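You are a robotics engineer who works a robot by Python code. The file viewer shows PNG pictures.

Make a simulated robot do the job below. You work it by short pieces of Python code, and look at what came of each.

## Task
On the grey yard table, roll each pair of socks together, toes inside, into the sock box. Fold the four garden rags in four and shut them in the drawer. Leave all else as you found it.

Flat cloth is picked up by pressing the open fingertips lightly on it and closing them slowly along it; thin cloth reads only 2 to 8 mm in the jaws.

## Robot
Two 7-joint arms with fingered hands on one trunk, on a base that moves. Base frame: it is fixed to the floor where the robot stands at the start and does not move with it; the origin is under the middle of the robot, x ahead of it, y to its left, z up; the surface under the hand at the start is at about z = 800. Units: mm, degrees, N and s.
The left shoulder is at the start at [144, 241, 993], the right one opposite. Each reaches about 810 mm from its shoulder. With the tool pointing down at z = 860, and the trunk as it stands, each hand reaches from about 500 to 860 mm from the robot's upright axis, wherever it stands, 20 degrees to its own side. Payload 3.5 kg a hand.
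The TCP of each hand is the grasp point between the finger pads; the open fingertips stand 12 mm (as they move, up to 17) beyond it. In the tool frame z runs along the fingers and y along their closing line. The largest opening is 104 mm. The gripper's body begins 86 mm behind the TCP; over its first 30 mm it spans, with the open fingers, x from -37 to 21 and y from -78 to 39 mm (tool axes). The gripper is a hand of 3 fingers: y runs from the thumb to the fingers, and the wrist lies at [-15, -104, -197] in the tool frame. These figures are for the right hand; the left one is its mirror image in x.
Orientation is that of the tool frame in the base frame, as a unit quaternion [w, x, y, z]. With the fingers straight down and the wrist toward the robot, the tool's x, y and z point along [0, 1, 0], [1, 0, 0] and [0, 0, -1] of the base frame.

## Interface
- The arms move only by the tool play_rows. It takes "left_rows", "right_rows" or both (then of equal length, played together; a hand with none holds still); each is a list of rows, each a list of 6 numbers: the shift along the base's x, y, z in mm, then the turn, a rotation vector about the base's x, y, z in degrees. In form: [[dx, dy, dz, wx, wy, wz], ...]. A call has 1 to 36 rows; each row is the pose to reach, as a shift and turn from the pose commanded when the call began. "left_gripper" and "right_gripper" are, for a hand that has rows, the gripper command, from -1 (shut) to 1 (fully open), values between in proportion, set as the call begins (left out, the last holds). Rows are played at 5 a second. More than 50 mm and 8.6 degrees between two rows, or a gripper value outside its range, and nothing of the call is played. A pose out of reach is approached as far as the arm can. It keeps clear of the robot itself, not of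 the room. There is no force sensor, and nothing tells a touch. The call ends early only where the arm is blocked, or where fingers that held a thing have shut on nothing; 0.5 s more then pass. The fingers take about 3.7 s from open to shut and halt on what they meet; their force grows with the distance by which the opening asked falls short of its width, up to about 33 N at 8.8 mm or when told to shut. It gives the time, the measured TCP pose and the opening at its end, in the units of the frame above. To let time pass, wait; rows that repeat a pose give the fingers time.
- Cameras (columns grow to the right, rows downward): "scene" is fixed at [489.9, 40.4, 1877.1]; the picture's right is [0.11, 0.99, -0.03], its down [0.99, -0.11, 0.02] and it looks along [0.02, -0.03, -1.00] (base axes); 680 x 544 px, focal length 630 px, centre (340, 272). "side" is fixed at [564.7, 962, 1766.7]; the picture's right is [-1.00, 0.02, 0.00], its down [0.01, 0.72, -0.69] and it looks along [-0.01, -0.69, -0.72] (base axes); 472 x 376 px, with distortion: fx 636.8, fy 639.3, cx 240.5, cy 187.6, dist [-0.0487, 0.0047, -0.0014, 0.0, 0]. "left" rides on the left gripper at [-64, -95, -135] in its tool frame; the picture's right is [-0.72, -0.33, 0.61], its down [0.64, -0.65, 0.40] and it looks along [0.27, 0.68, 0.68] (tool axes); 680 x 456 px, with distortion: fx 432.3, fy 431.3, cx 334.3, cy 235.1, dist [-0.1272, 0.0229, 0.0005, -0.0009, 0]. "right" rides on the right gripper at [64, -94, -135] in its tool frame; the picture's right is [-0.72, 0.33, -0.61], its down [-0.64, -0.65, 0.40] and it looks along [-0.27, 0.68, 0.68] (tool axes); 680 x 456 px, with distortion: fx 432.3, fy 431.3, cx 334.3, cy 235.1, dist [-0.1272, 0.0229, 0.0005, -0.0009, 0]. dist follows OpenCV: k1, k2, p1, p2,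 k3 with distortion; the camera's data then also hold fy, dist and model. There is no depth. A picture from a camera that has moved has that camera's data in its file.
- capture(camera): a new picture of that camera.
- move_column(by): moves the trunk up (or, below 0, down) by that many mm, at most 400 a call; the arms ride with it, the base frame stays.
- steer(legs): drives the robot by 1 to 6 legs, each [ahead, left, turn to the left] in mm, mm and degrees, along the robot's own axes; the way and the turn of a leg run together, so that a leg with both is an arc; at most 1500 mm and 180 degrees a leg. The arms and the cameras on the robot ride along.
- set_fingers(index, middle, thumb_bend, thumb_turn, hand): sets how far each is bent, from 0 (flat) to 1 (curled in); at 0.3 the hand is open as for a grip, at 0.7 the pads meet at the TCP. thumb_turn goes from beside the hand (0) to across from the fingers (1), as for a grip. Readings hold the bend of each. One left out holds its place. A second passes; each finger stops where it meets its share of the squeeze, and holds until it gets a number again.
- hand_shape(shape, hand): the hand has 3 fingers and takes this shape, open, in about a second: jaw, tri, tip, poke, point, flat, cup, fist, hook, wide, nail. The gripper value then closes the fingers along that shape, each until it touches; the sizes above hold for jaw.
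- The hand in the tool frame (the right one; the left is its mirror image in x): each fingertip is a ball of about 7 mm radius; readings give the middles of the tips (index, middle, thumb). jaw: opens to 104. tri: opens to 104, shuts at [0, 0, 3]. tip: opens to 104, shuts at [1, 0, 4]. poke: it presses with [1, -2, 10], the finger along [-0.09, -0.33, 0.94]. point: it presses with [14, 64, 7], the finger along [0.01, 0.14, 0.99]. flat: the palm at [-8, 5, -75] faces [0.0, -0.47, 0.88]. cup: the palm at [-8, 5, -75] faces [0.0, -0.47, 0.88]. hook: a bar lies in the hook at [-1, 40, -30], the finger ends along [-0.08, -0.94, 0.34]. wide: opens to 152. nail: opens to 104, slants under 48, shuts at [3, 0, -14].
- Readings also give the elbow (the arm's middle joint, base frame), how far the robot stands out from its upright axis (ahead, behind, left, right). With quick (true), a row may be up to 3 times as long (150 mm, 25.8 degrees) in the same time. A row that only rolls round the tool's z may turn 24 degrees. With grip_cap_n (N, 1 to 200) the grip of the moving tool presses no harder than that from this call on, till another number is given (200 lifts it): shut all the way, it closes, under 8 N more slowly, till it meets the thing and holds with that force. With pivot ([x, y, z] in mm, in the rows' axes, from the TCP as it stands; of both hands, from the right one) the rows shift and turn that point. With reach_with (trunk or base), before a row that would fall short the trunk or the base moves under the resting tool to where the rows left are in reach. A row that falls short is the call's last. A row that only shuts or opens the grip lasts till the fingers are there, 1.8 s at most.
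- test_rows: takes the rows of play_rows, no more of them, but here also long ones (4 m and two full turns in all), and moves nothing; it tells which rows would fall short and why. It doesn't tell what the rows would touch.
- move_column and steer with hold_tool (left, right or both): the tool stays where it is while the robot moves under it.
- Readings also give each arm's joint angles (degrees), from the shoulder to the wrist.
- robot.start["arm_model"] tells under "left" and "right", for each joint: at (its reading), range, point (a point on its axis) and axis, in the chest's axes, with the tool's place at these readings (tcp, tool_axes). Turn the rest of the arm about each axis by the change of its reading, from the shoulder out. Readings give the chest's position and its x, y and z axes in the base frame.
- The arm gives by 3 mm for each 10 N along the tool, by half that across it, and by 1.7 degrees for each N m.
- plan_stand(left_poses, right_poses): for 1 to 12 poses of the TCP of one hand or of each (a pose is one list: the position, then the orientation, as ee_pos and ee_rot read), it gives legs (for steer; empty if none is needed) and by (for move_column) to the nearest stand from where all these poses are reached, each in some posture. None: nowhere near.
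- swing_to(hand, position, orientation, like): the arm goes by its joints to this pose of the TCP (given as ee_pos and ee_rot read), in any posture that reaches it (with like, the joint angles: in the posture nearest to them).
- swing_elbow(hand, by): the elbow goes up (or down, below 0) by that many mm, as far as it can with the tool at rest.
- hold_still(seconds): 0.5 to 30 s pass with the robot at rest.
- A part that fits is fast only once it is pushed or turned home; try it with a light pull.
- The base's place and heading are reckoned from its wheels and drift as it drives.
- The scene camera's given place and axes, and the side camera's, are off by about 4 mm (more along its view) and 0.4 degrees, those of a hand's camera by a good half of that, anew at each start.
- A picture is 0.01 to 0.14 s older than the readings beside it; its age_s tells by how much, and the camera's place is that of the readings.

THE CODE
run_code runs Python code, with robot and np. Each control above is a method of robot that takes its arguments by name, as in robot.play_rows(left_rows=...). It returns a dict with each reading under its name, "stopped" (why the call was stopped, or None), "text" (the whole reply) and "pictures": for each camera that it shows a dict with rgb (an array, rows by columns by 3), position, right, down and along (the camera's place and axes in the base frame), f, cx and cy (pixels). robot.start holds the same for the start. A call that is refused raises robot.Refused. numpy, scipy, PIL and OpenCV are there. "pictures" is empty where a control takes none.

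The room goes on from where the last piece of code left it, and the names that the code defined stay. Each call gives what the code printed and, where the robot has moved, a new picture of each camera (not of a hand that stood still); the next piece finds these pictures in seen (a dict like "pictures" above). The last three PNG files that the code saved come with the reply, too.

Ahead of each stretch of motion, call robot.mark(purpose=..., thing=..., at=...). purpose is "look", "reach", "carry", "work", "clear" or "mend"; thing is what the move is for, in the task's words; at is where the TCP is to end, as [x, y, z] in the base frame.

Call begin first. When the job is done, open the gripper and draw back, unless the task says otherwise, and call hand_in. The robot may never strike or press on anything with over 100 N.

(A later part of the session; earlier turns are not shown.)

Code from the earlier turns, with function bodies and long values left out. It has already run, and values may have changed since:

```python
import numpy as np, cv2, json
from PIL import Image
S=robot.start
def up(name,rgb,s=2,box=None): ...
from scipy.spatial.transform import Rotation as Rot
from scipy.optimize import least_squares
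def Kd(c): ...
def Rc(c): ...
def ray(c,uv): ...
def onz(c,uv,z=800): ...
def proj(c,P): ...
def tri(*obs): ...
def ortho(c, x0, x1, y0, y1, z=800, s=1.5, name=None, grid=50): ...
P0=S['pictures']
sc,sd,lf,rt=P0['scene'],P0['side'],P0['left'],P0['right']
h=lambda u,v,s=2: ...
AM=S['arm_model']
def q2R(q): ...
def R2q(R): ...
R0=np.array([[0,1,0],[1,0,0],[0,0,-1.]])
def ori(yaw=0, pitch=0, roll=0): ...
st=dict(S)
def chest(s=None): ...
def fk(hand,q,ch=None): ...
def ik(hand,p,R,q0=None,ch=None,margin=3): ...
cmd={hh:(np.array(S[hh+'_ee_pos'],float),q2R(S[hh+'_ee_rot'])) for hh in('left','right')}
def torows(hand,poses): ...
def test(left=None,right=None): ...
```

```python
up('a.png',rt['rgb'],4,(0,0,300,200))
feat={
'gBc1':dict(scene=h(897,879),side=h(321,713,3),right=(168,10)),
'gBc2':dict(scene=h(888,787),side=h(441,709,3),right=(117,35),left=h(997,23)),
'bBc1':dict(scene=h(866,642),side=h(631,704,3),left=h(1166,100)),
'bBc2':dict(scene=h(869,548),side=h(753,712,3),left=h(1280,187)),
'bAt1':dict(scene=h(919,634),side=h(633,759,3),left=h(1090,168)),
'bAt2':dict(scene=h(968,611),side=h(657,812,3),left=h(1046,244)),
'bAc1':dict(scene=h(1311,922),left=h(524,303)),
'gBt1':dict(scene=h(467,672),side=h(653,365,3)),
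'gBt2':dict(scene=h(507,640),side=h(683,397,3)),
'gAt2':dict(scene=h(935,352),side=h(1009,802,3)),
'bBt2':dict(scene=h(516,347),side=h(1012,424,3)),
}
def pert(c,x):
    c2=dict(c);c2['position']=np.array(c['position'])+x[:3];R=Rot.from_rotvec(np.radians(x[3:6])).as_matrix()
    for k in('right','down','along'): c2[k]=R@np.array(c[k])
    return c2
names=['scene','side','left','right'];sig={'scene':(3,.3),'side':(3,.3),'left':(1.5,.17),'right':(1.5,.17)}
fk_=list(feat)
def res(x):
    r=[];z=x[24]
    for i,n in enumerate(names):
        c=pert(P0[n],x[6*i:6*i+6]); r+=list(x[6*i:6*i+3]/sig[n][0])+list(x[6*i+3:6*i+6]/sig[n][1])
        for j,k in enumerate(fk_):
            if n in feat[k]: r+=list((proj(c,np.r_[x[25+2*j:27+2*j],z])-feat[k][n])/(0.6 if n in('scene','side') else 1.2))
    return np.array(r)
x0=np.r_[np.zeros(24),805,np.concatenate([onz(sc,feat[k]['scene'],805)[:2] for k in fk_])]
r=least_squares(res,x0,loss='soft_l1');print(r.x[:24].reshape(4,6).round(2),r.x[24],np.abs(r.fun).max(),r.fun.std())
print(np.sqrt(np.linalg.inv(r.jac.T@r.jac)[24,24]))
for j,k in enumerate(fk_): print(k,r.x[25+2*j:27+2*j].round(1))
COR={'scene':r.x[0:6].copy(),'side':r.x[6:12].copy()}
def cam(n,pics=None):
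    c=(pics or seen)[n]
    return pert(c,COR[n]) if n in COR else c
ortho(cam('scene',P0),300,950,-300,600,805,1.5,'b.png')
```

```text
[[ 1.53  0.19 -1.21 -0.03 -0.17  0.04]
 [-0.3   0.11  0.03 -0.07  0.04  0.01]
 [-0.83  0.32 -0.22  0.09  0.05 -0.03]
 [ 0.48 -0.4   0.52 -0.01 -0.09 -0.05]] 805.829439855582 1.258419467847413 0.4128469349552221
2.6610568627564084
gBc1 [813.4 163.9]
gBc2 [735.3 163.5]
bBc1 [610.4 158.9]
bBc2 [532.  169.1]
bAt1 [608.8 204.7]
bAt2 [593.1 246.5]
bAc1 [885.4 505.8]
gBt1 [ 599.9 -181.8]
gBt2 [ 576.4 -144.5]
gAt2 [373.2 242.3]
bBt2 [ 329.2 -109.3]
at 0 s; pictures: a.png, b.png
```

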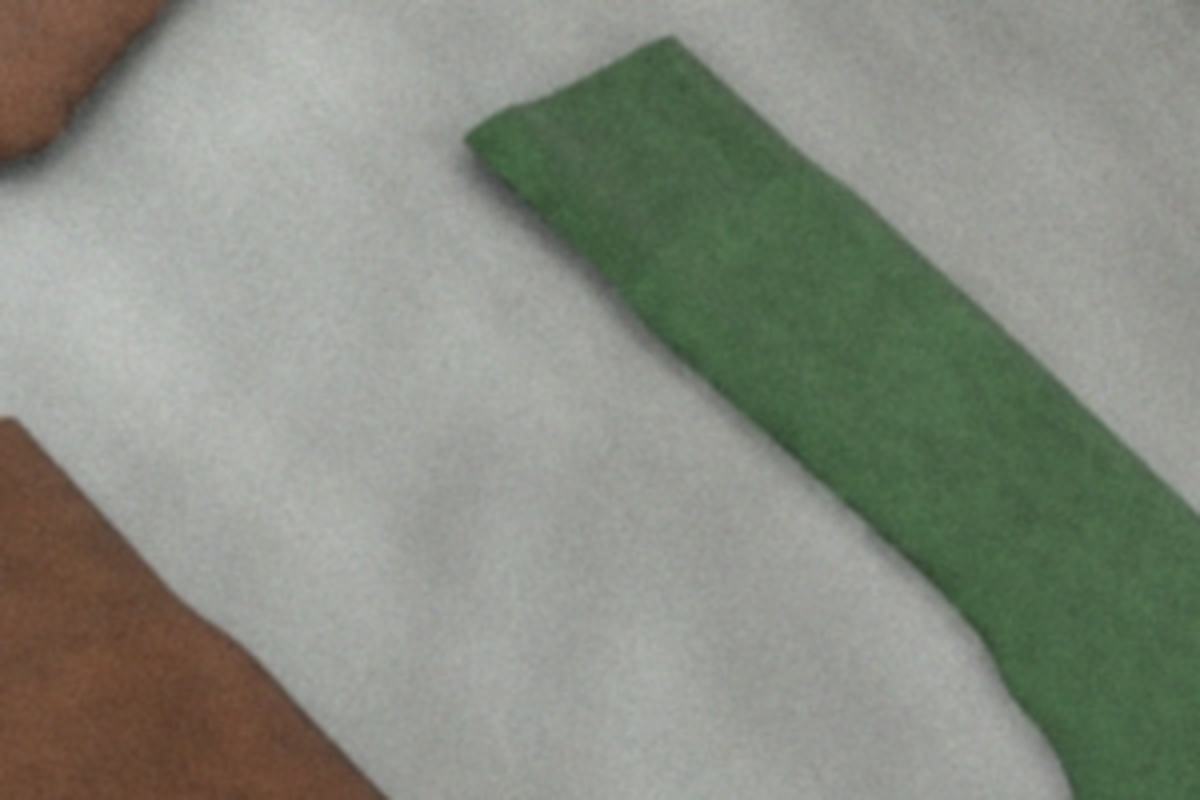

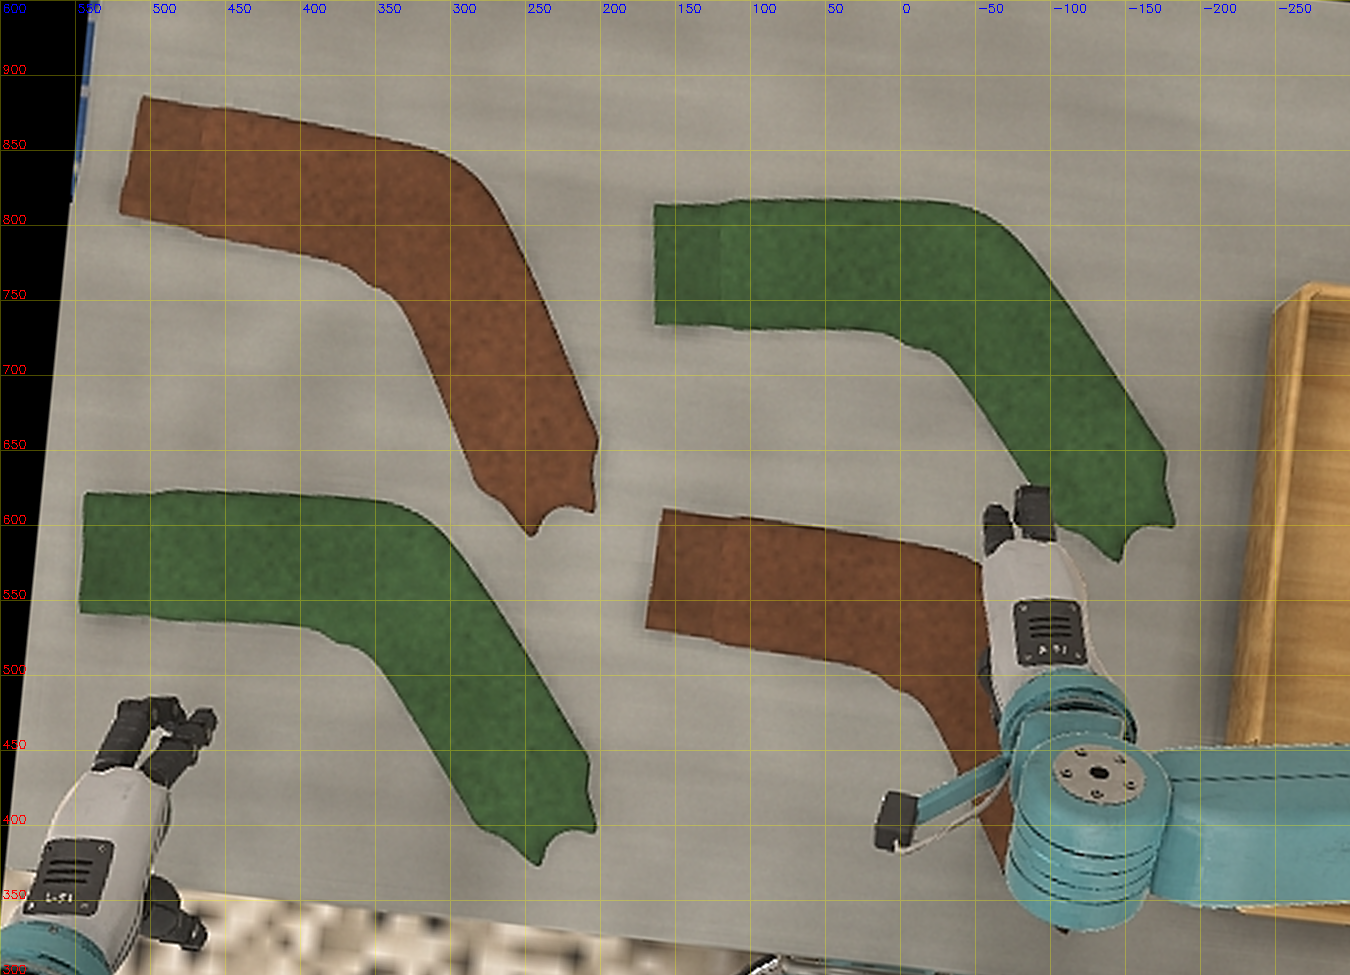

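```python
from scipy.interpolate import PchipInterpolator
from scipy.spatial.transform import Slerp, RotationSpline
def G(mm): return float(np.clip(mm/52-1,-1,1))
def upd(r):
    for k,v in r.items():
        if k!='pictures': st[k]=v
def meas(hand): return np.array(st[hand+'_ee_pos'],float),q2R(st[hand+'_ee_rot'])
def sync(*hands):
    for hh in hands or ('left','right'): cmd[hh]=meas(hh)
def dense(hand,keys,start=None):
    ks=[start or cmd[hand]]+[(np.array(p,float),R) for p,R in keys]
    P=np.array([k[0] for k in ks]);Rs=Rot.from_matrix(np.array([k[1] for k in ks]))
    d=np.maximum(np.linalg.norm(np.diff(P,axis=0),axis=1),np.degrees((Rs[1:]*Rs[:-1].inv()).magnitude())*5)
    return P,Rs,d+1e-3
def path(left=None,right=None,n=None,v=38,ease=True,starts=None):
    ks={k:x for k,x in(('left',left),('right',right)) if x}
    D={k:dense(k,x,(starts or {}).get(k)) for k,x in ks.items()}
    same=len({len(d[2]) for d in D.values()})==1
    dm=np.max([d[2] for d in D.values()],axis=0) if same else None
    L=dm.sum() if same else max(d[2].sum() for d in D.values())
    nn=n or max(2,int(np.ceil(L/v))+(2 if ease else 0))
    while True:
        w=np.ones(nn)
        if ease and nn>=4: w[0]=.55;w[-1]=.35;w[-2]=.7
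        t=np.cumsum(w)/w.sum();t[-1]=1;out={};ok=True
        for k,(P,Rs,d) in D.items():
            s=np.r_[0,np.cumsum(dm if same else d)];s/=s[-1]
            pp=PchipInterpolator(s,P)(t);rr=Slerp(s,Rs)(np.clip(t,0,1))
            out[k]=list(zip(pp,rr.as_matrix()))
            a=np.linalg.norm(np.diff(np.r_[P[:1],pp],axis=0),axis=1).max()
            al=Rot.concatenate([Rs[0],rr]);b=np.degrees((al[1:]*al[:-1].inv()).magnitude()).max()
            if a>49 or b>8.3: ok=False
        if ok: return out
        nn+=1
def show(r=None):
    s='t=%.1f stop=%s'%(st['clock'],st.get('stopped'))
    for hh in('left','right'):
        p,R=meas(hh); s+='\n %s p=%s err=%s aerr=%.1f open=%s q=%s'%(hh,p,(p-cmd[hh][0]).round(1),np.degrees(Rot.from_matrix(R@cmd[hh][1].T).magnitude()),st[hh+'_opening'],np.round(st[hh+'_joint angles']).astype(int).tolist())
    print(s)
def play(pp,lg=None,rg=None,quiet=False,**kw):
    n=len(next(iter(pp.values())));r=None
    nch=int(np.ceil(n/36));sz=int(np.ceil(n/nch))
    for i in range(0,n,sz):
        a=dict(kw)
        for hh,ps in pp.items():
            a[hh+'_rows']=torows(hh,ps[i:i+sz]);g=lg if hh=='left' else rg
            if g is not None and i==0: a[hh+'_gripper']=G(g)
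        r=robot.play_rows(**a);upd(r)
        for hh,ps in pp.items(): cmd[hh]=(np.array(ps[i:i+sz][-1][0],float),ps[i:i+sz][-1][1])
        if r['stopped']:
            print('STOPPED',r['text']);sync(*pp);break
    if not quiet: show()
    return r
def chk(pp):
    n=len(next(iter(pp.values())));idx=np.unique(np.linspace(0,n-1,min(n,36)).round().astype(int))
    t=test(**{k:[v[i] for i in idx] for k,v in pp.items()});ok='fall short' not in t and 'REFUSED' not in t
    if not ok: print(t)
    return ok
def tips(hand):
    p,R=meas(hand);return p+np.array(st[hand+'_fingertips'])@R.T
Lg=np.array([774.5,132]);Rg=np.array([633,-134.])
pp=path(left=[([700,200,930],ori(-5)),([*Lg,838],ori(-5))],right=[([615,-120,900],ori(26)),([*Rg,838],ori(33))])
print(len(pp['left']))
if chk(pp):
    robot.mark(purpose='reach',thing='far green sock',at=[*Lg,815])
    r=play(pp,lg=50,rg=50);print(r['text'])
```

```text
15
left hand would fall short: row 12, 13, 14, 15 (row 12: joint 2 at its end (1 is at the shoulder); short by 31.0 mm and 0.0 degrees; another posture of the arm reaches the last pose; with reach_with the robot looks for a place from which the rows are in reach)
left fingertips at the last pose, as now bent (base frame): [[832.0, 121.0, 835.0], [834.0, 138.0, 834.0], [716.0, 137.0, 836.0]]
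right fingertips at the last pose, as now bent (base frame): [[678.0, -97.0, 835.0], [688.0, -111.0, 834.0], [584.0, -166.0, 836.0]]
at 0 s; pictures: scene, side
```

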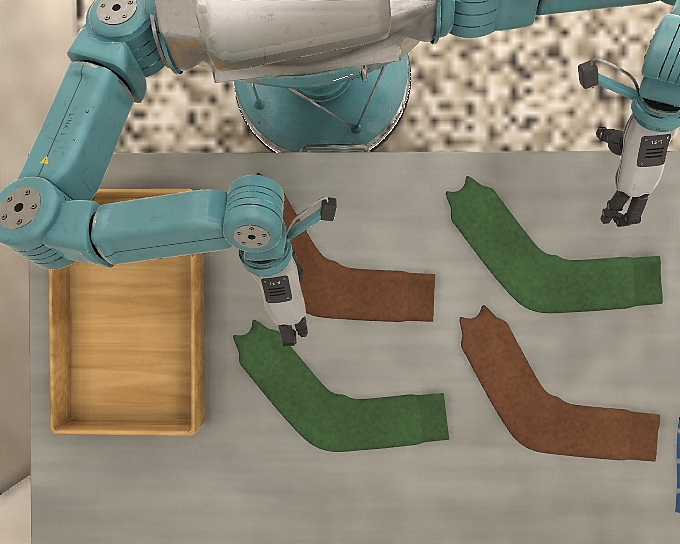

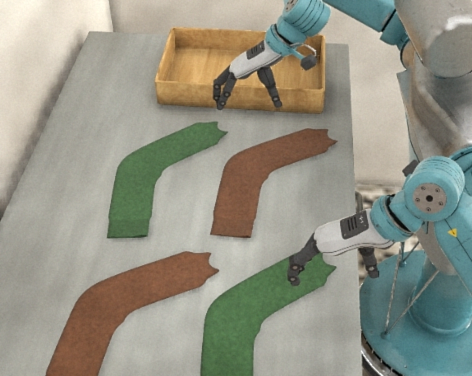

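```python
likeL=[131.6,25.3,80.9,112.9,102.4,-97.4,94.4]
q,e=ik('left',np.array([720,170,905.]),ori(-5),likeL);print(q.round(),e,fk('left',q)[2][3])
q2,e=ik('left',np.array([*Lg,815.]),ori(-5),q);print(q2.round(),e)
q3,e=ik('left',np.array([581,514,815.]),ori(-5),q);print(q3.round(),e)
def swing(hand,p,R,like=None):
    kw={} if like is None else {'like':[float(x) for x in like]}
    r=robot.swing_to(hand=hand,position=[float(x) for x in p],orientation=R2q(R),**kw);upd(r)
    cmd[hand]=(np.array(p,float),R)
    if r['stopped']: print('STOPPED',r['text']);sync(hand)
    show();return r
robot.mark(purpose='reach',thing='far green sock',at=[*Lg,815])
try:
    r=swing('left',[720,170,905],ori(-5),q);print(r['text'])
except robot.Refused as e: print('refused',e)
pp=path(left=[([*Lg,838],ori(-5))],right=[([*Rg,838],ori(33))])
print(chk(pp))
```

```text
[102.  25. -53.  78.  51. -90.  34.] 0.0002939378287088643 [425.56364369 349.2546259  969.70422242]
[101.  16. -64.  58.  50. -72.  33.] 0.0020695541165989735
[ 60.  81. -29.  91.  83. -64.   1.] 0.00012640709261112402
t=4.9 stop=None
 left p=[719.8 169.7 904.4] err=[-0.2 -0.3 -0.6] aerr=0.2 open=103.6 q=[101, 25, -52, 78, 50, -91, 34]
 right p=[533.2 -54.2 956.7] err=[ 0.2  0.1 -0.2] aerr=0.0 open=103.6 q=[132, 25, -81, 113, -102, 97, -94]
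clock: 4.9
left_ee_pos: [719.8, 169.7, 904.4]
left_ee_rot: [0.001, 0.737, 0.676, -0.001]
left_opening: 103.6
left_shape: jaw
left_bend: [0.3, 0.3, 0.3, 0.97]
left_fingertips: [[-5.5, 58.0, 3.4], [11.7, 59.1, 3.5], [0.1, -59.1, 2.2]]
left_joint angles: [101.2, 25.1, -52.1, 77.8, 49.9, -90.6, 33.9]
left_elbow: [425.0, 348.0, 967.0]
right_ee_pos: [533.2, -54.2, 956.7]
right_ee_rot: [0.001, 0.707, 0.708, 0.001]
right_opening: 103.6
right_shape: jaw
right_bend: [0.3, 0.3, 0.3, 0.97]
right_fingertips: [[6.5, 58.2, 3.1], [-11.6, 58.6, 4.2], [0.1, -59.0, 2.0]]
right_joint angles: [131.6, 25.3, -81.2, 112.9, -102.4, 97.1, -94.3]
right_elbow: [407.0, -344.0, 1102.0]
trunk travel left (down, up): [-94.0, 660.0]
robot x, y, heading: [3.0, -1.3, 0.1]
stands out: [800.0, 240.0, 430.0, 400.0]
chest position: [124.9, 0.0, 1000.7]
chest axes: [[0.938, 0.0, -0.3465], [0.0, 1.0, 0.0], [0.3465, 0.0, 0.938]]
True
at 5 s; pictures: scene, left, side
```

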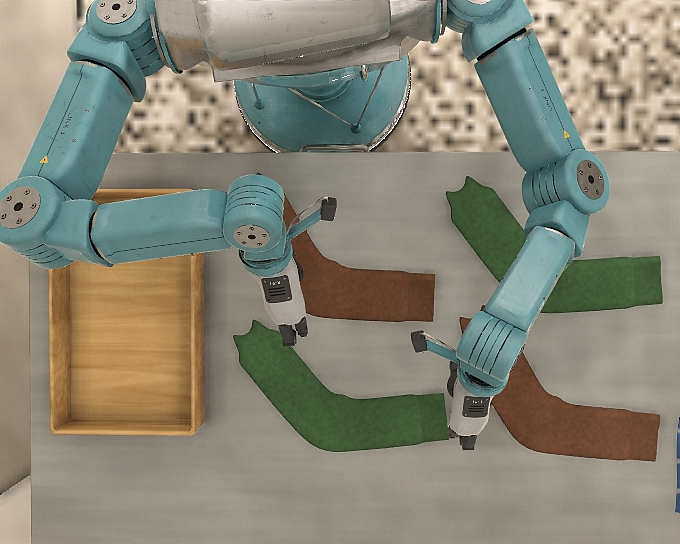

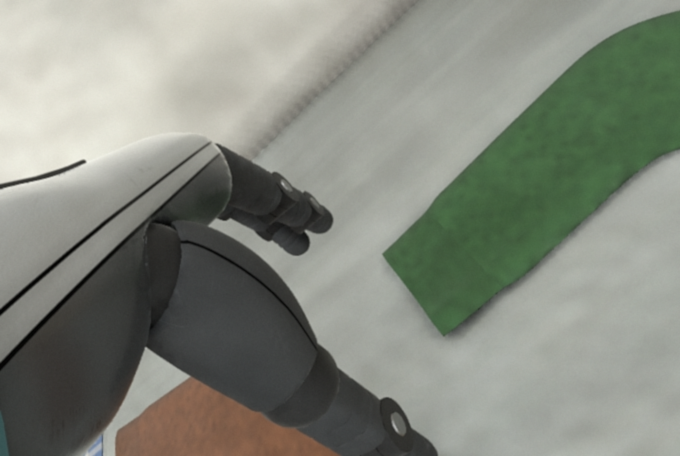

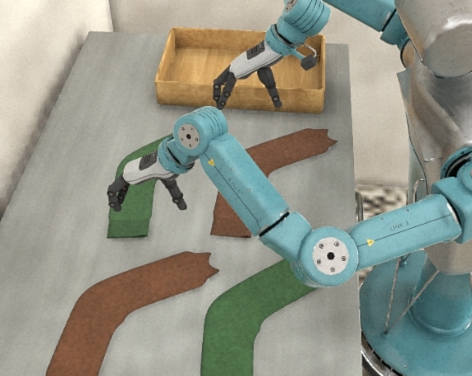

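```python
def show(r=None):
    s='t=%.1f stop=%s base=%s chest=%s'%(st['clock'],st.get('stopped'),st['robot x, y, heading'],st['chest position'])
    for hh in('left','right'):
        p,R=meas(hh); s+='\n %s p=%s err=%s aerr=%.1f open=%s q=%s elb=%s'%(hh,p,(p-cmd[hh][0]).round(1),np.degrees(Rot.from_matrix(R@cmd[hh][1].T).magnitude()),st[hh+'_opening'],np.round(st[hh+'_joint angles']).astype(int).tolist(),st[hh+'_elbow'])
    print(s)
c=seen['left'];print(onz(c,(383,255),805),onz(c,(445,336),805))
c1=c
pp=path(left=[([*Lg,835],ori(-5))],right=[([*Rg,835],ori(33))],n=9)
r=play(pp,lg=50,rg=50)
print(st['left_fingertips'],st['right_fingertips'],st['left_bend'])
```

```text
[814.41971649 163.30647449 805.        ] [736.56893944 162.18185134 805.        ]
t=7.2 stop=None base=[3.0, -1.3, 0.1] chest=[124.7, 0.0, 1000.7]
 left p=[774.7 131.9 834.9] err=[ 0.2 -0.1 -0.1] aerr=0.3 open=48.2 q=[99, 14, -56, 57, 44, -77, 29] elb=[440.0, 289.0, 952.0]
 right p=[ 633.5 -134.5  834.7] err=[ 0.5 -0.5 -0.3] aerr=0.2 open=49.3 q=[112, 43, -84, 101, -105, 63, -152] elb=[384.0, -424.0, 1002.0]
[[-6.4, 30.7, 3.4], [11.2, 32.1, 4.1], [0.0, -33.3, 3.1]] [[5.8, 32.8, 4.1], [-10.1, 31.7, 4.2], [-0.3, -32.8, 3.0]] [0.51, 0.51, 0.52, 1.0]
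at 7 s; pictures: scene, right, left, side
```

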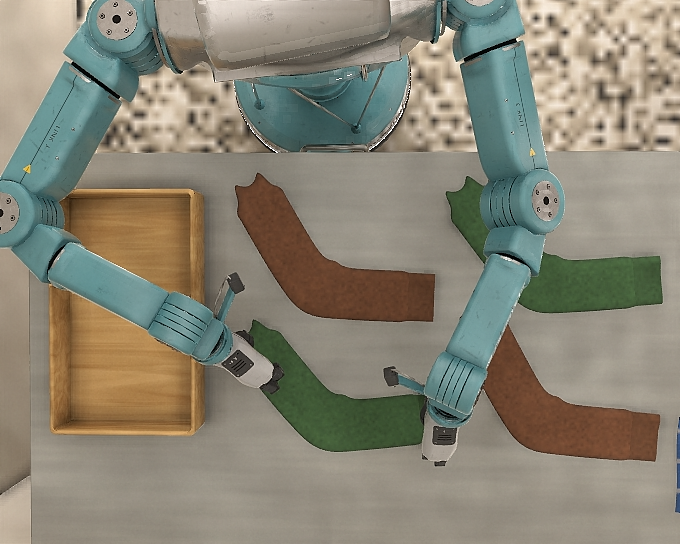

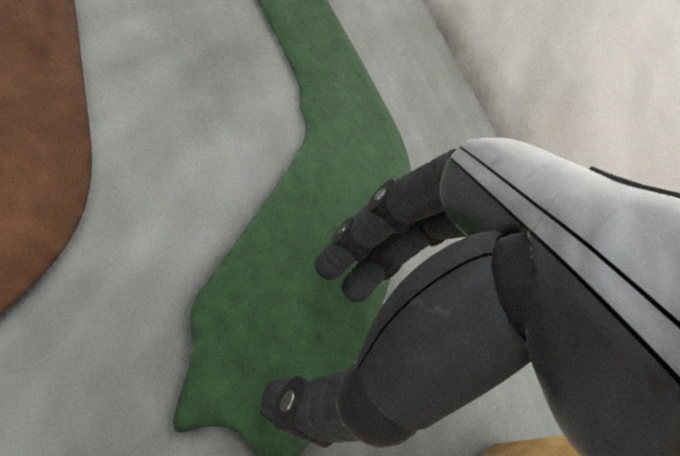

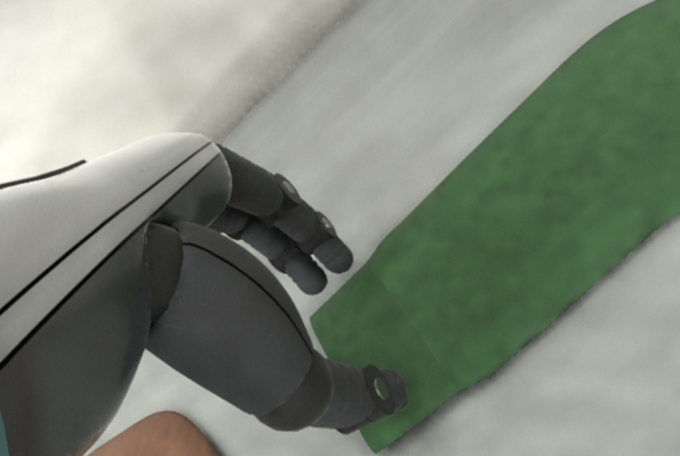

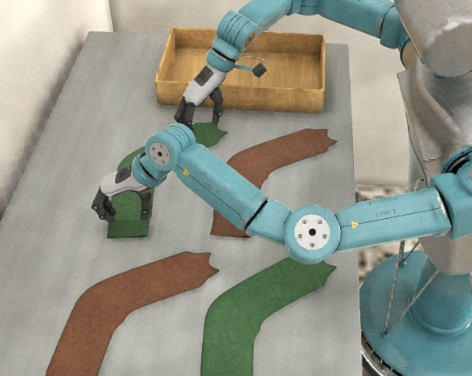

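```python
c=seen['left'];print(tri((c1,(383,255)),(c,(310,318))),tri((c1,(445,336)),(c,(375,452))))
c=seen['right'];print(onz(c,(177,430),804))
pp=path(left=[([775,131,813],ori(-3))],right=[([*Rg,813],ori(33))],n=5)
r=play(pp)
print(tips('left').round(1),tips('right').round(1))
```

```text
(array([815.2, 163.4, 804.5]), [0.3, 0.3]) (array([735.9, 161.9, 807.4]), [0.5, 0.5])
[ 574.37171138 -149.71685092  804.        ]
t=8.6 stop=None base=[3.0, -1.3, 0.1] chest=[124.4, 0.0, 1000.8]
 left p=[774.7 131.  813.4] err=[-0.3  0.   0.4] aerr=0.3 open=48.2 q=[97, 14, -56, 58, 42, -76, 32] elb=[438.0, 289.0, 940.0]
 right p=[ 633.  -134.2  813.8] err=[ 0.  -0.2  0.8] aerr=0.2 open=49.0 q=[109, 43, -86, 101, -107, 61, -151] elb=[383.0, -425.0, 992.0]
[[805.  122.9 810. ]
 [807.4 140.4 809.4]
 [741.5 132.9 810.3]] [[ 657.3 -111.4  809.8]
 [ 665.1 -125.3  809.6]
 [ 605.7 -152.4  810.7]]
at 9 s; pictures: scene, right, left, side
```

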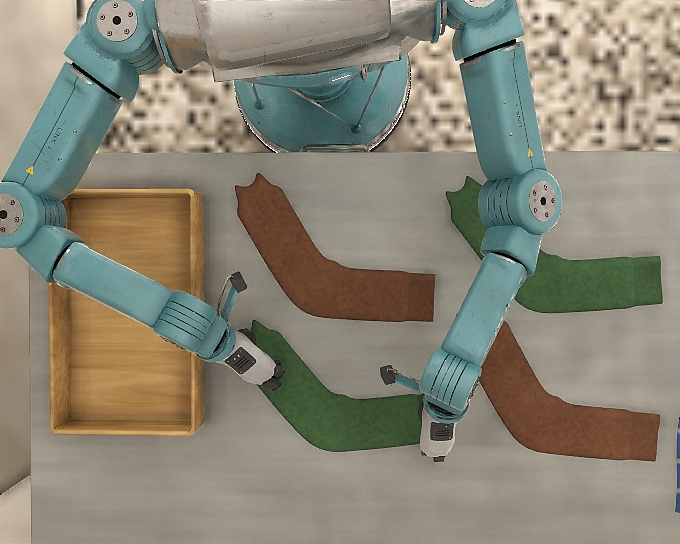

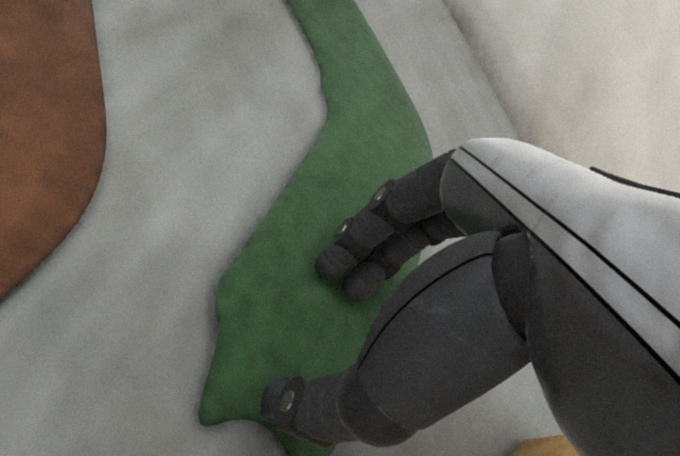

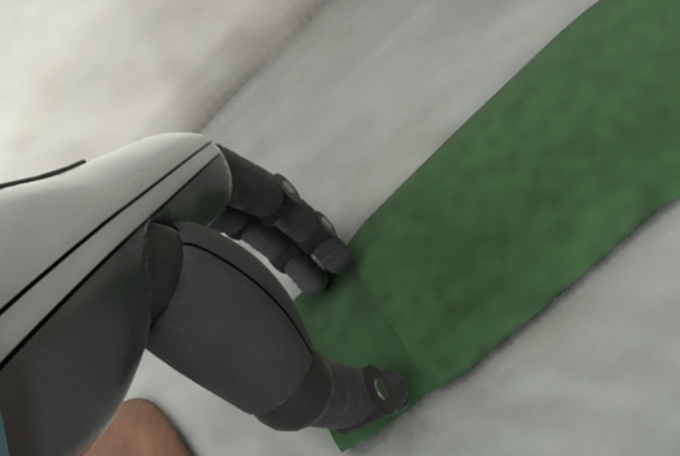

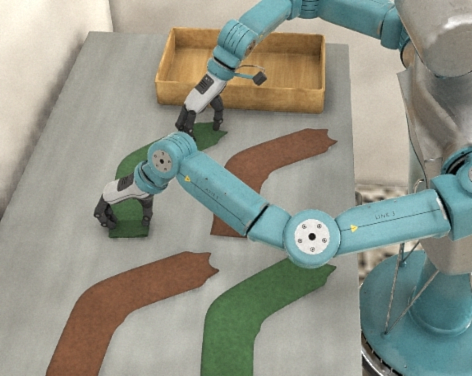

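```python
def hold(hand,n,dz=0): 
    p,R=cmd[hand];return [(p+[0,0,dz],R)]*n
robot.mark(purpose='reach',thing='far green sock',at=[775,131,812])
r=play({'left':hold('left',10,-1.5),'right':hold('right',10,-1.5)},lg=0,rg=0)
print(tips('left').round(1),tips('right').round(1))
```

```text
t=11.5 stop=None base=[3.0, -1.3, 0.1] chest=[124.0, 0.1, 1000.9]
 left p=[774.1 130.9 813.4] err=[-0.9 -0.1  1.9] aerr=0.3 open=0.0 q=[97, 14, -56, 58, 42, -76, 32] elb=[438.0, 289.0, 940.0]
 right p=[ 633.1 -133.4  815. ] err=[0.1 0.6 3.5] aerr=0.3 open=0.0 q=[109, 43, -85, 101, -107, 61, -151] elb=[384.0, -425.0, 992.0]
[[777.1 123.9 807.9]
 [778.2 141.4 809.7]
 [763.5 130.7 808.6]] [[ 631.8 -125.4  811.1]
 [ 641.6 -141.1  809.8]
 [ 624.5 -139.2  808.9]]
at 12 s; pictures: scene, right, left, side
```

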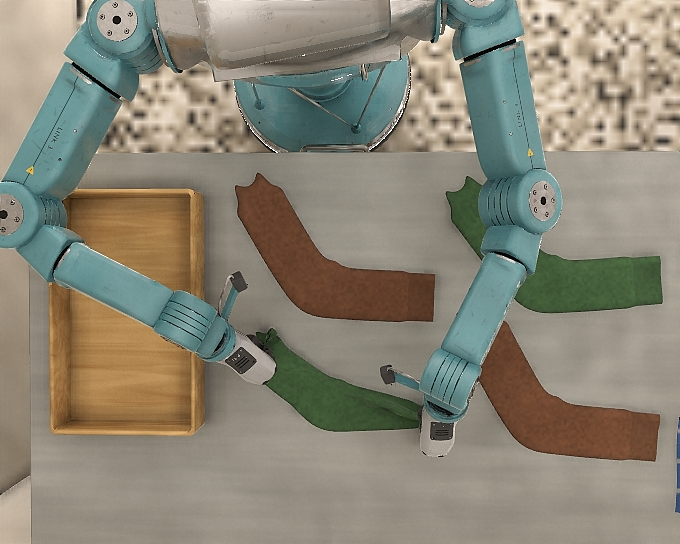

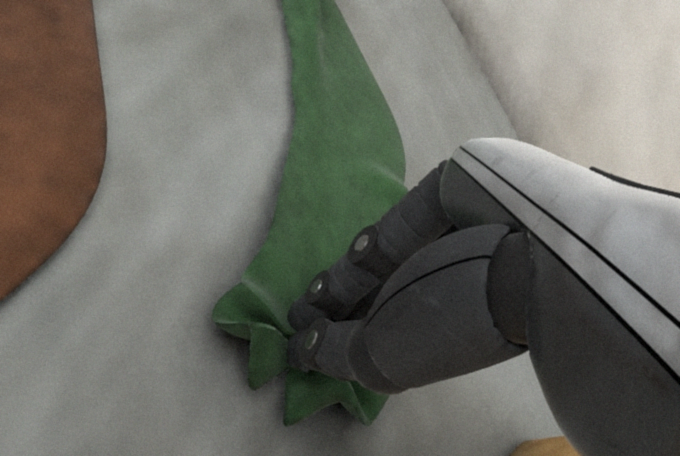

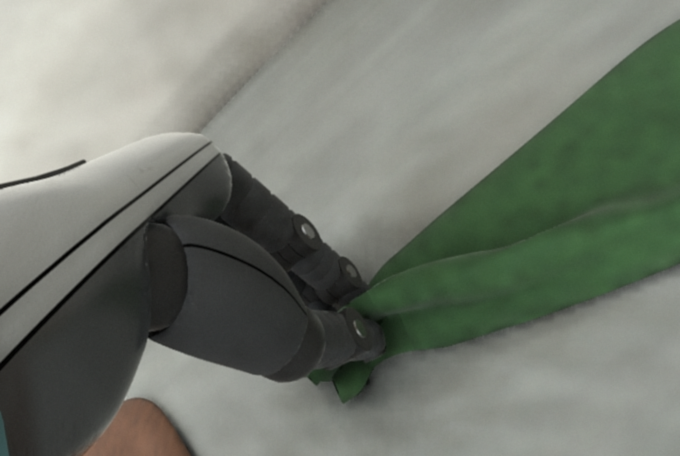

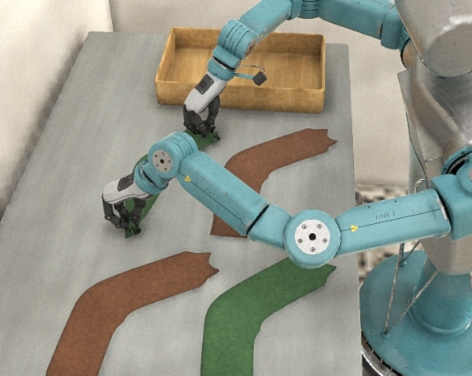

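```python
up('a.png',seen['right']['rgb'],4,(180,220,440,450))
up('b.png',seen['left']['rgb'],4,(260,220,520,450))
ortho(cam('scene'),520,900,-250,250,803,2.4,'c.png')
print(st['left_bend'],st['right_bend'],st['left_fingertips'],st['right_fingertips'])
```

```text
[0.69, 0.71, 0.7, 1.0] [0.7, 0.7, 0.7, 1.0] [[-6.8, 3.4, 5.5], [10.7, 3.5, 3.7], [-0.8, -10.6, 4.8]] [[7.4, 3.3, 3.9], [-11.1, 2.9, 5.2], [-0.1, -10.4, 6.1]]
at 12 s; pictures: a.png, b.png, c.png
```

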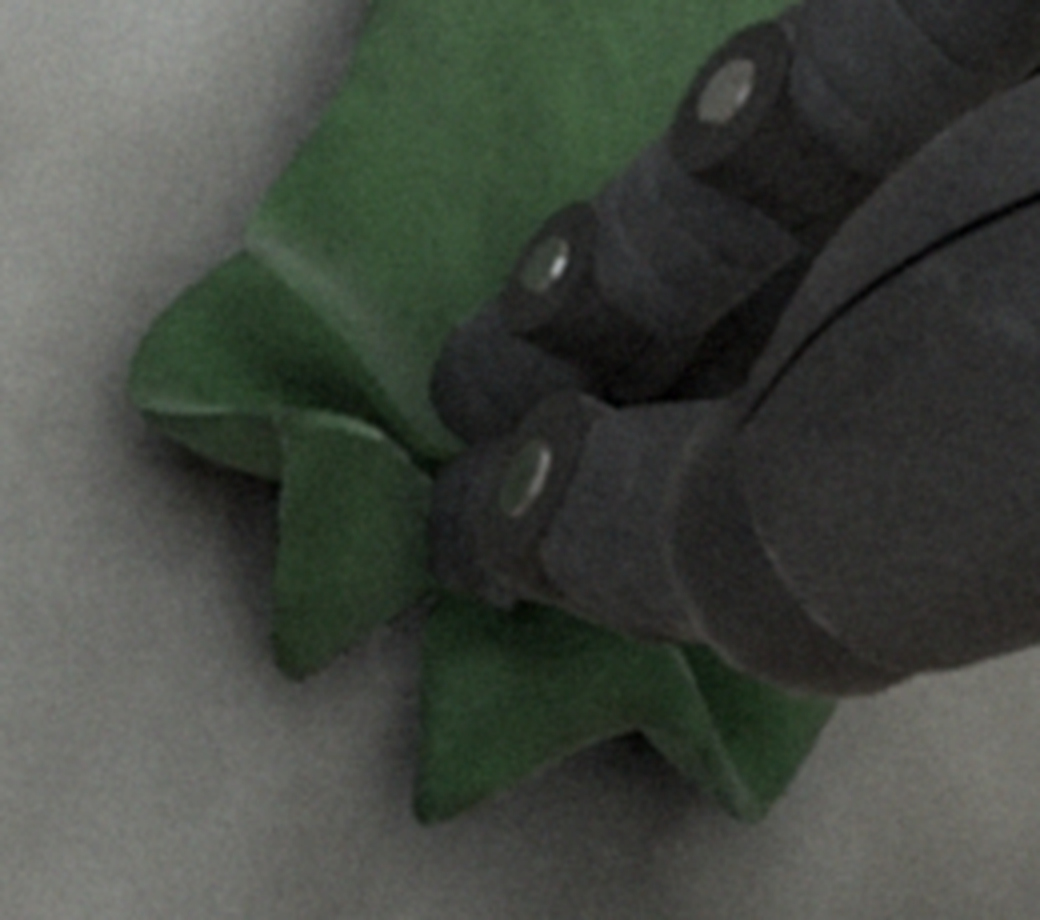

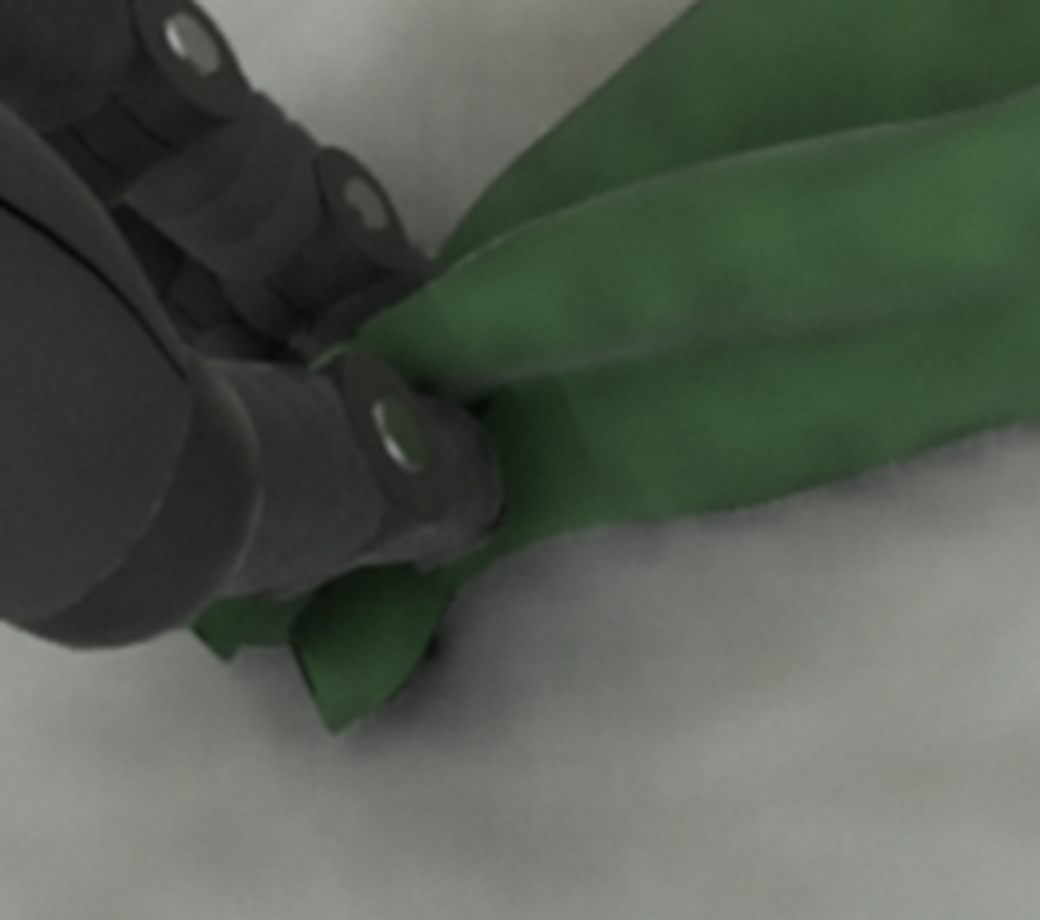

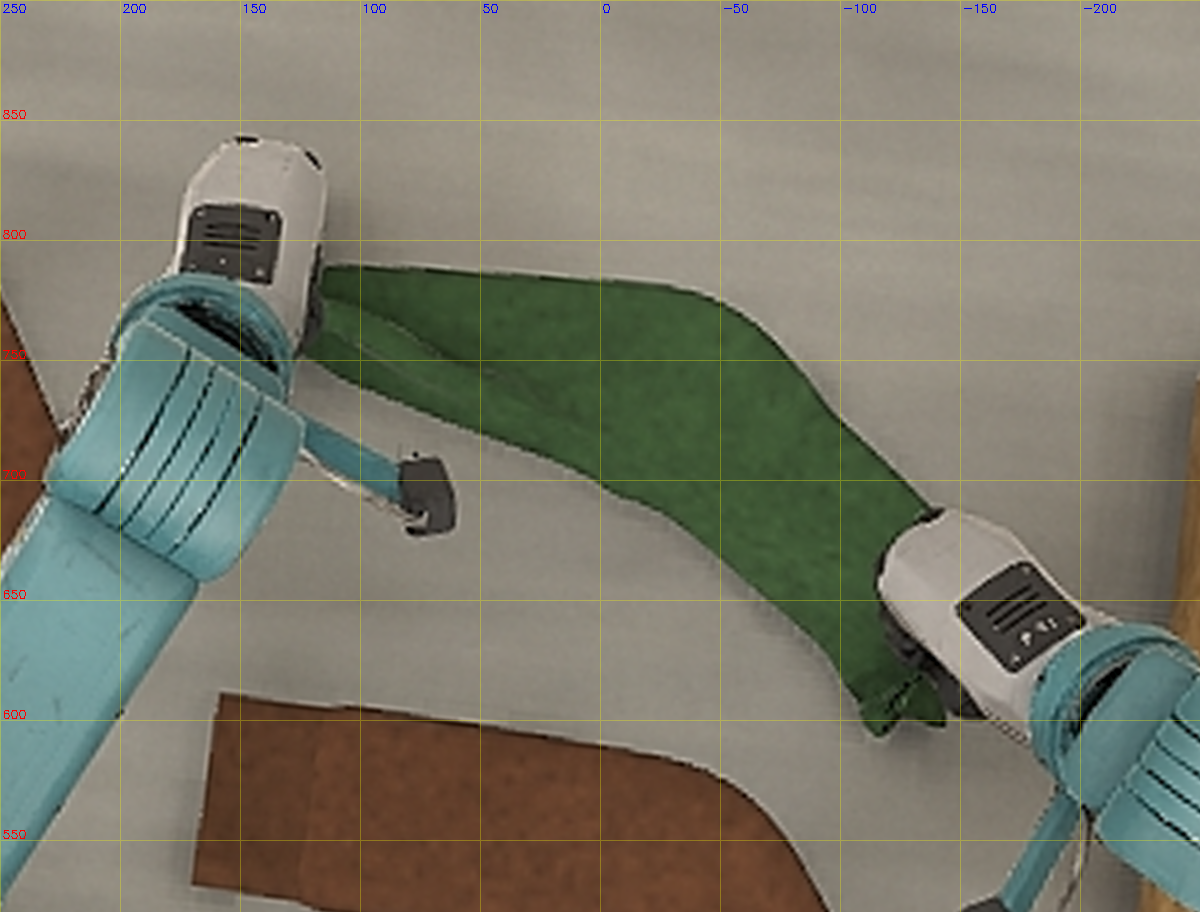

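```python
robot.mark(purpose='carry',thing='far green sock',at=[581,513,818])
pp=path(left=[([772,131,850],ori(-3)),([755,150,930],ori(-3)),([725,215,975],ori(-3))],
        right=[([652,-121,850],ori(33)),([642,-97,930],ori(33)),([608,-32,975],ori(32))],v=26)
if chk(pp): r=play(pp)
```

```text
t=14.7 stop=None base=[3.0, -1.3, 0.1] chest=[125.1, 0.1, 1000.0]
 left p=[724.6 215.7 974.7] err=[-0.4  0.7 -0.3] aerr=0.3 open=0.0 q=[110, 26, -49, 70, 52, -95, 26] elb=[425.0, 352.0, 1009.0]
 right p=[607.7 -31.5 975.5] err=[-0.3  0.5  0.5] aerr=0.0 open=0.0 q=[128, 25, -79, 92, -96, 78, -142] elb=[415.0, -340.0, 1084.0]
at 15 s; pictures: scene, right, left, side
```

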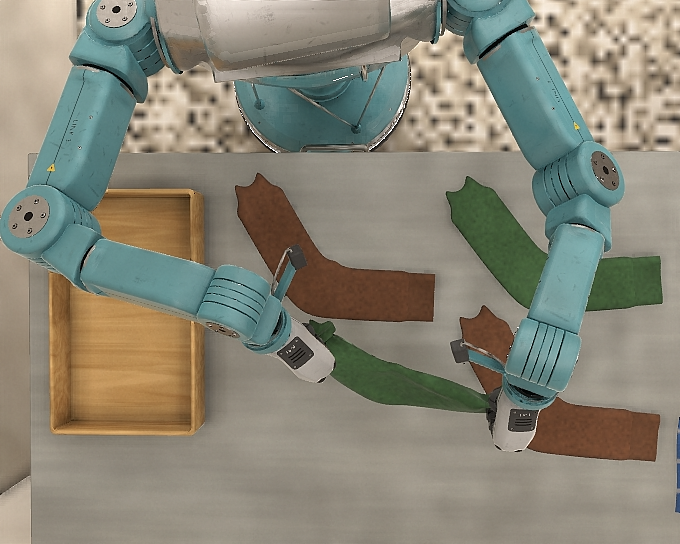

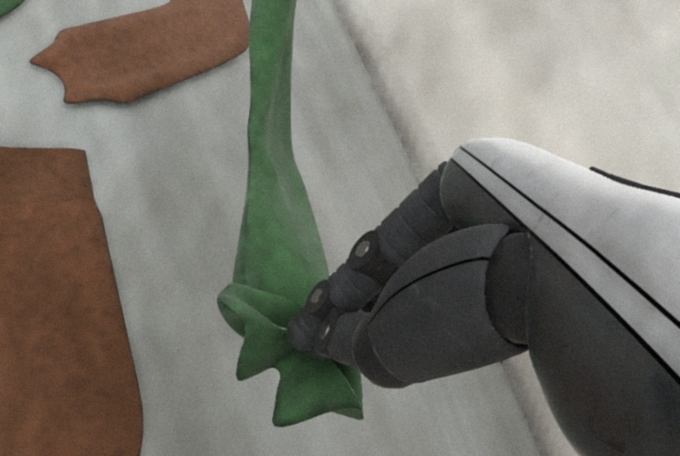

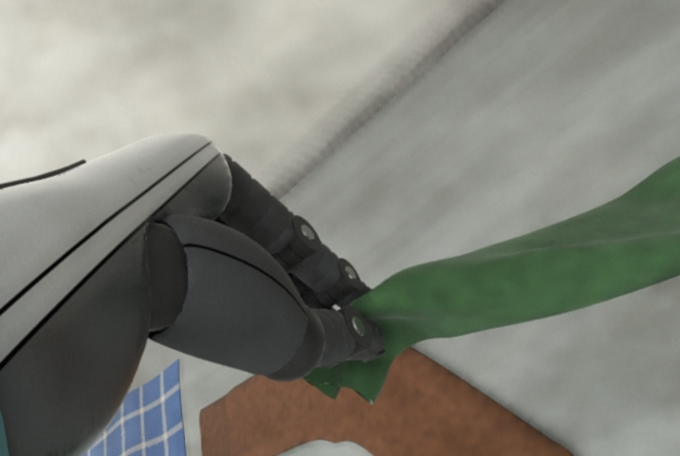

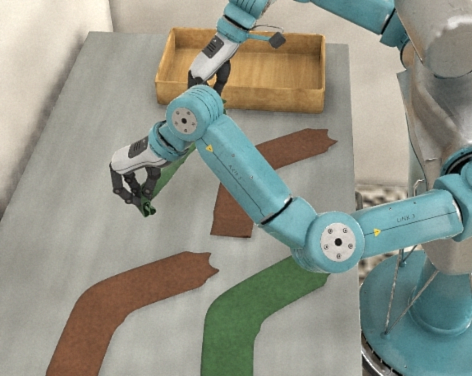

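```python
c=cam('scene')
pl,pr=meas('left')[0]-[0,0,10],meas('right')[0]-[0,0,10]
def draw(c,lines,name,s=3,box=None,pts=()):
    im=cv2.resize(c['rgb'],None,fx=s,fy=s,interpolation=cv2.INTER_CUBIC)
    for L in lines:
        uv=(proj(c,np.array(L))+.5)*s-.5
        cv2.polylines(im,[uv.round().astype(np.int32)],False,(255,255,0),1)
    for p in pts:
        uv=(proj(c,np.array(p,float))+.5)*s-.5;cv2.circle(im,tuple(uv.round().astype(int).tolist()),3,(255,0,0),-1)
    im=Image.fromarray(im)
    if box: im=im.crop([int(b*s) for b in box])
    im.save(name)
line=np.linspace(pl,pr,20);mid=(pl+pr)/2
vert=np.linspace(mid,mid-[0,0,100],6)
draw(c,[line,vert],'a.png',4,(280,290,540,460),vert)
draw(seen['right'],[line,vert],'b.png',2,(100,0,500,456),vert)
draw(seen['left'],[line,vert],'c.png',2,(280,50,680,456),vert)
```

```text
at 15 s; pictures: a.png, b.png, c.png
```

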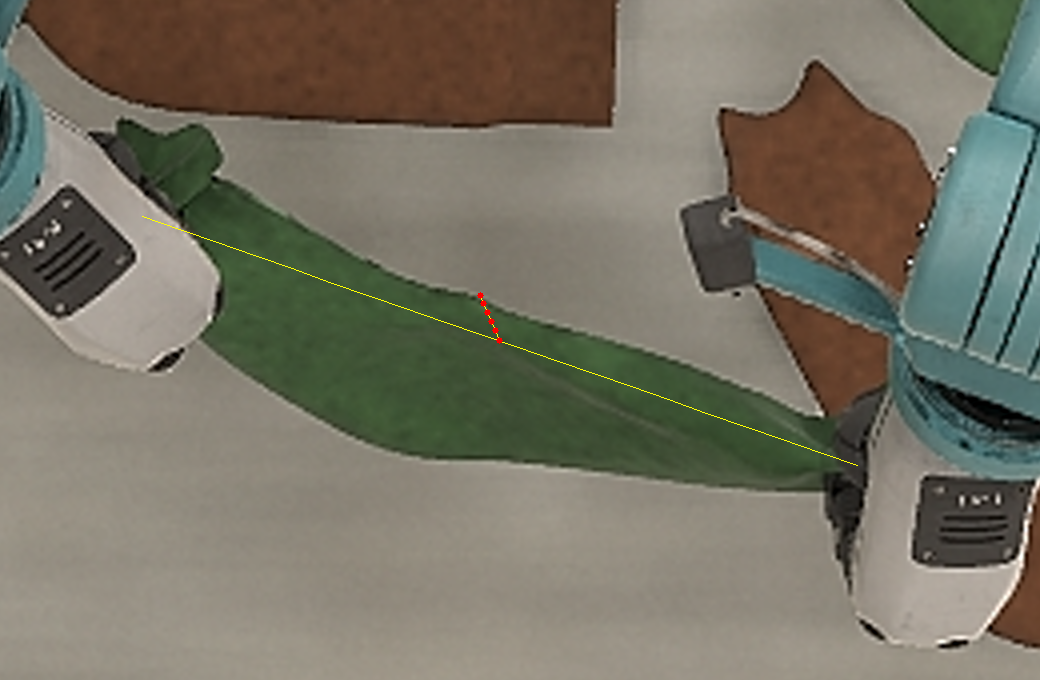

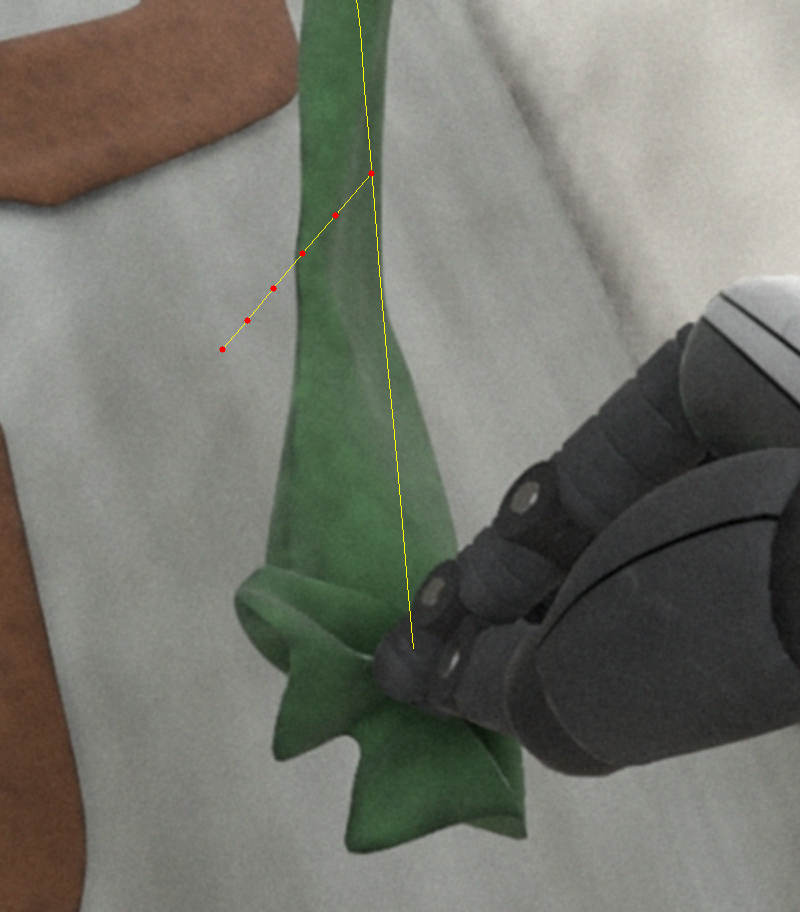

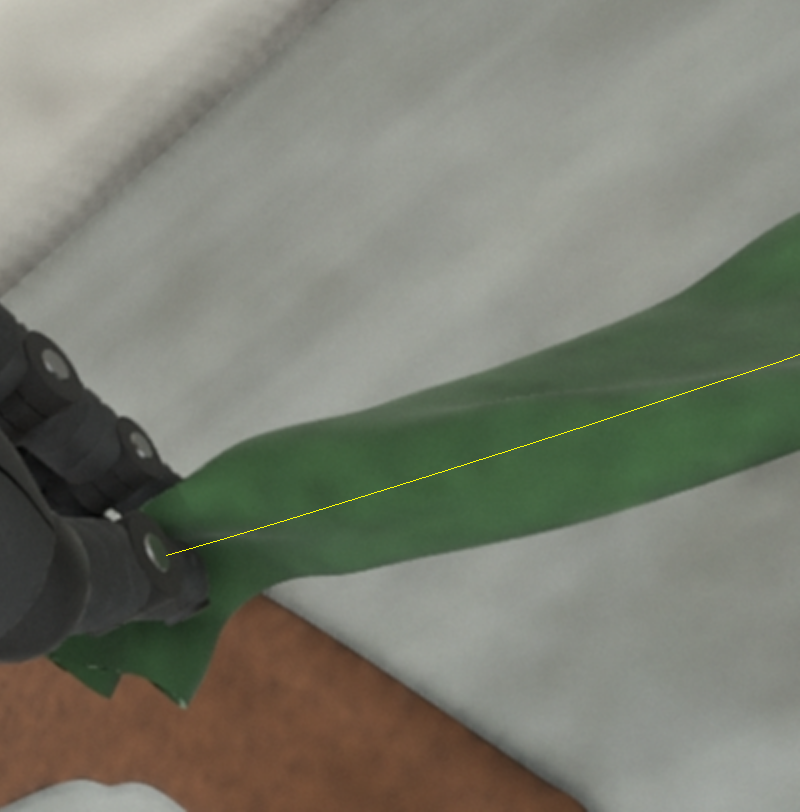

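```python
nrm=np.array([0.89,-0.455]);Lt=np.array([581,513.]);Rt=np.array([456,266.5])
arc=[(62,935),(54,898),(28,875),(9,845),(0,826)]
pp=path(left=[([*(Lt+nrm*o),z],ori(-5)) for o,z in arc],right=[([*(Rt+nrm*o),z],ori(31)) for o,z in arc],v=22)
print(len(pp['left']))
if chk(pp): r=play(pp)
```

```text
22
right hand would fall short: row 19, 20, 21, 22 (row 19: joint 2 at its end (1 is at the shoulder); short by 16.0 mm and 0.0 degrees; no clear posture reaches the last pose from here; it does with the base 71.0 mm ahead and 71.0 to the left; it does with the tool turned by [13.0, 8.0, 0.0] degrees about the base axes; with reach_with the robot looks for a place from which the rows are in reach)
left fingertips at the last pose, as now bent (base frame): [[585.0, 507.0, 821.0], [585.0, 524.0, 822.0], [571.0, 513.0, 822.0]]
right fingertips at the last pose, as now bent (base frame): [[447.0, 267.0, 826.0], [467.0, 259.0, 821.0], [456.0, 262.0, 824.0]]
at 20 s; pictures: scene, side
```

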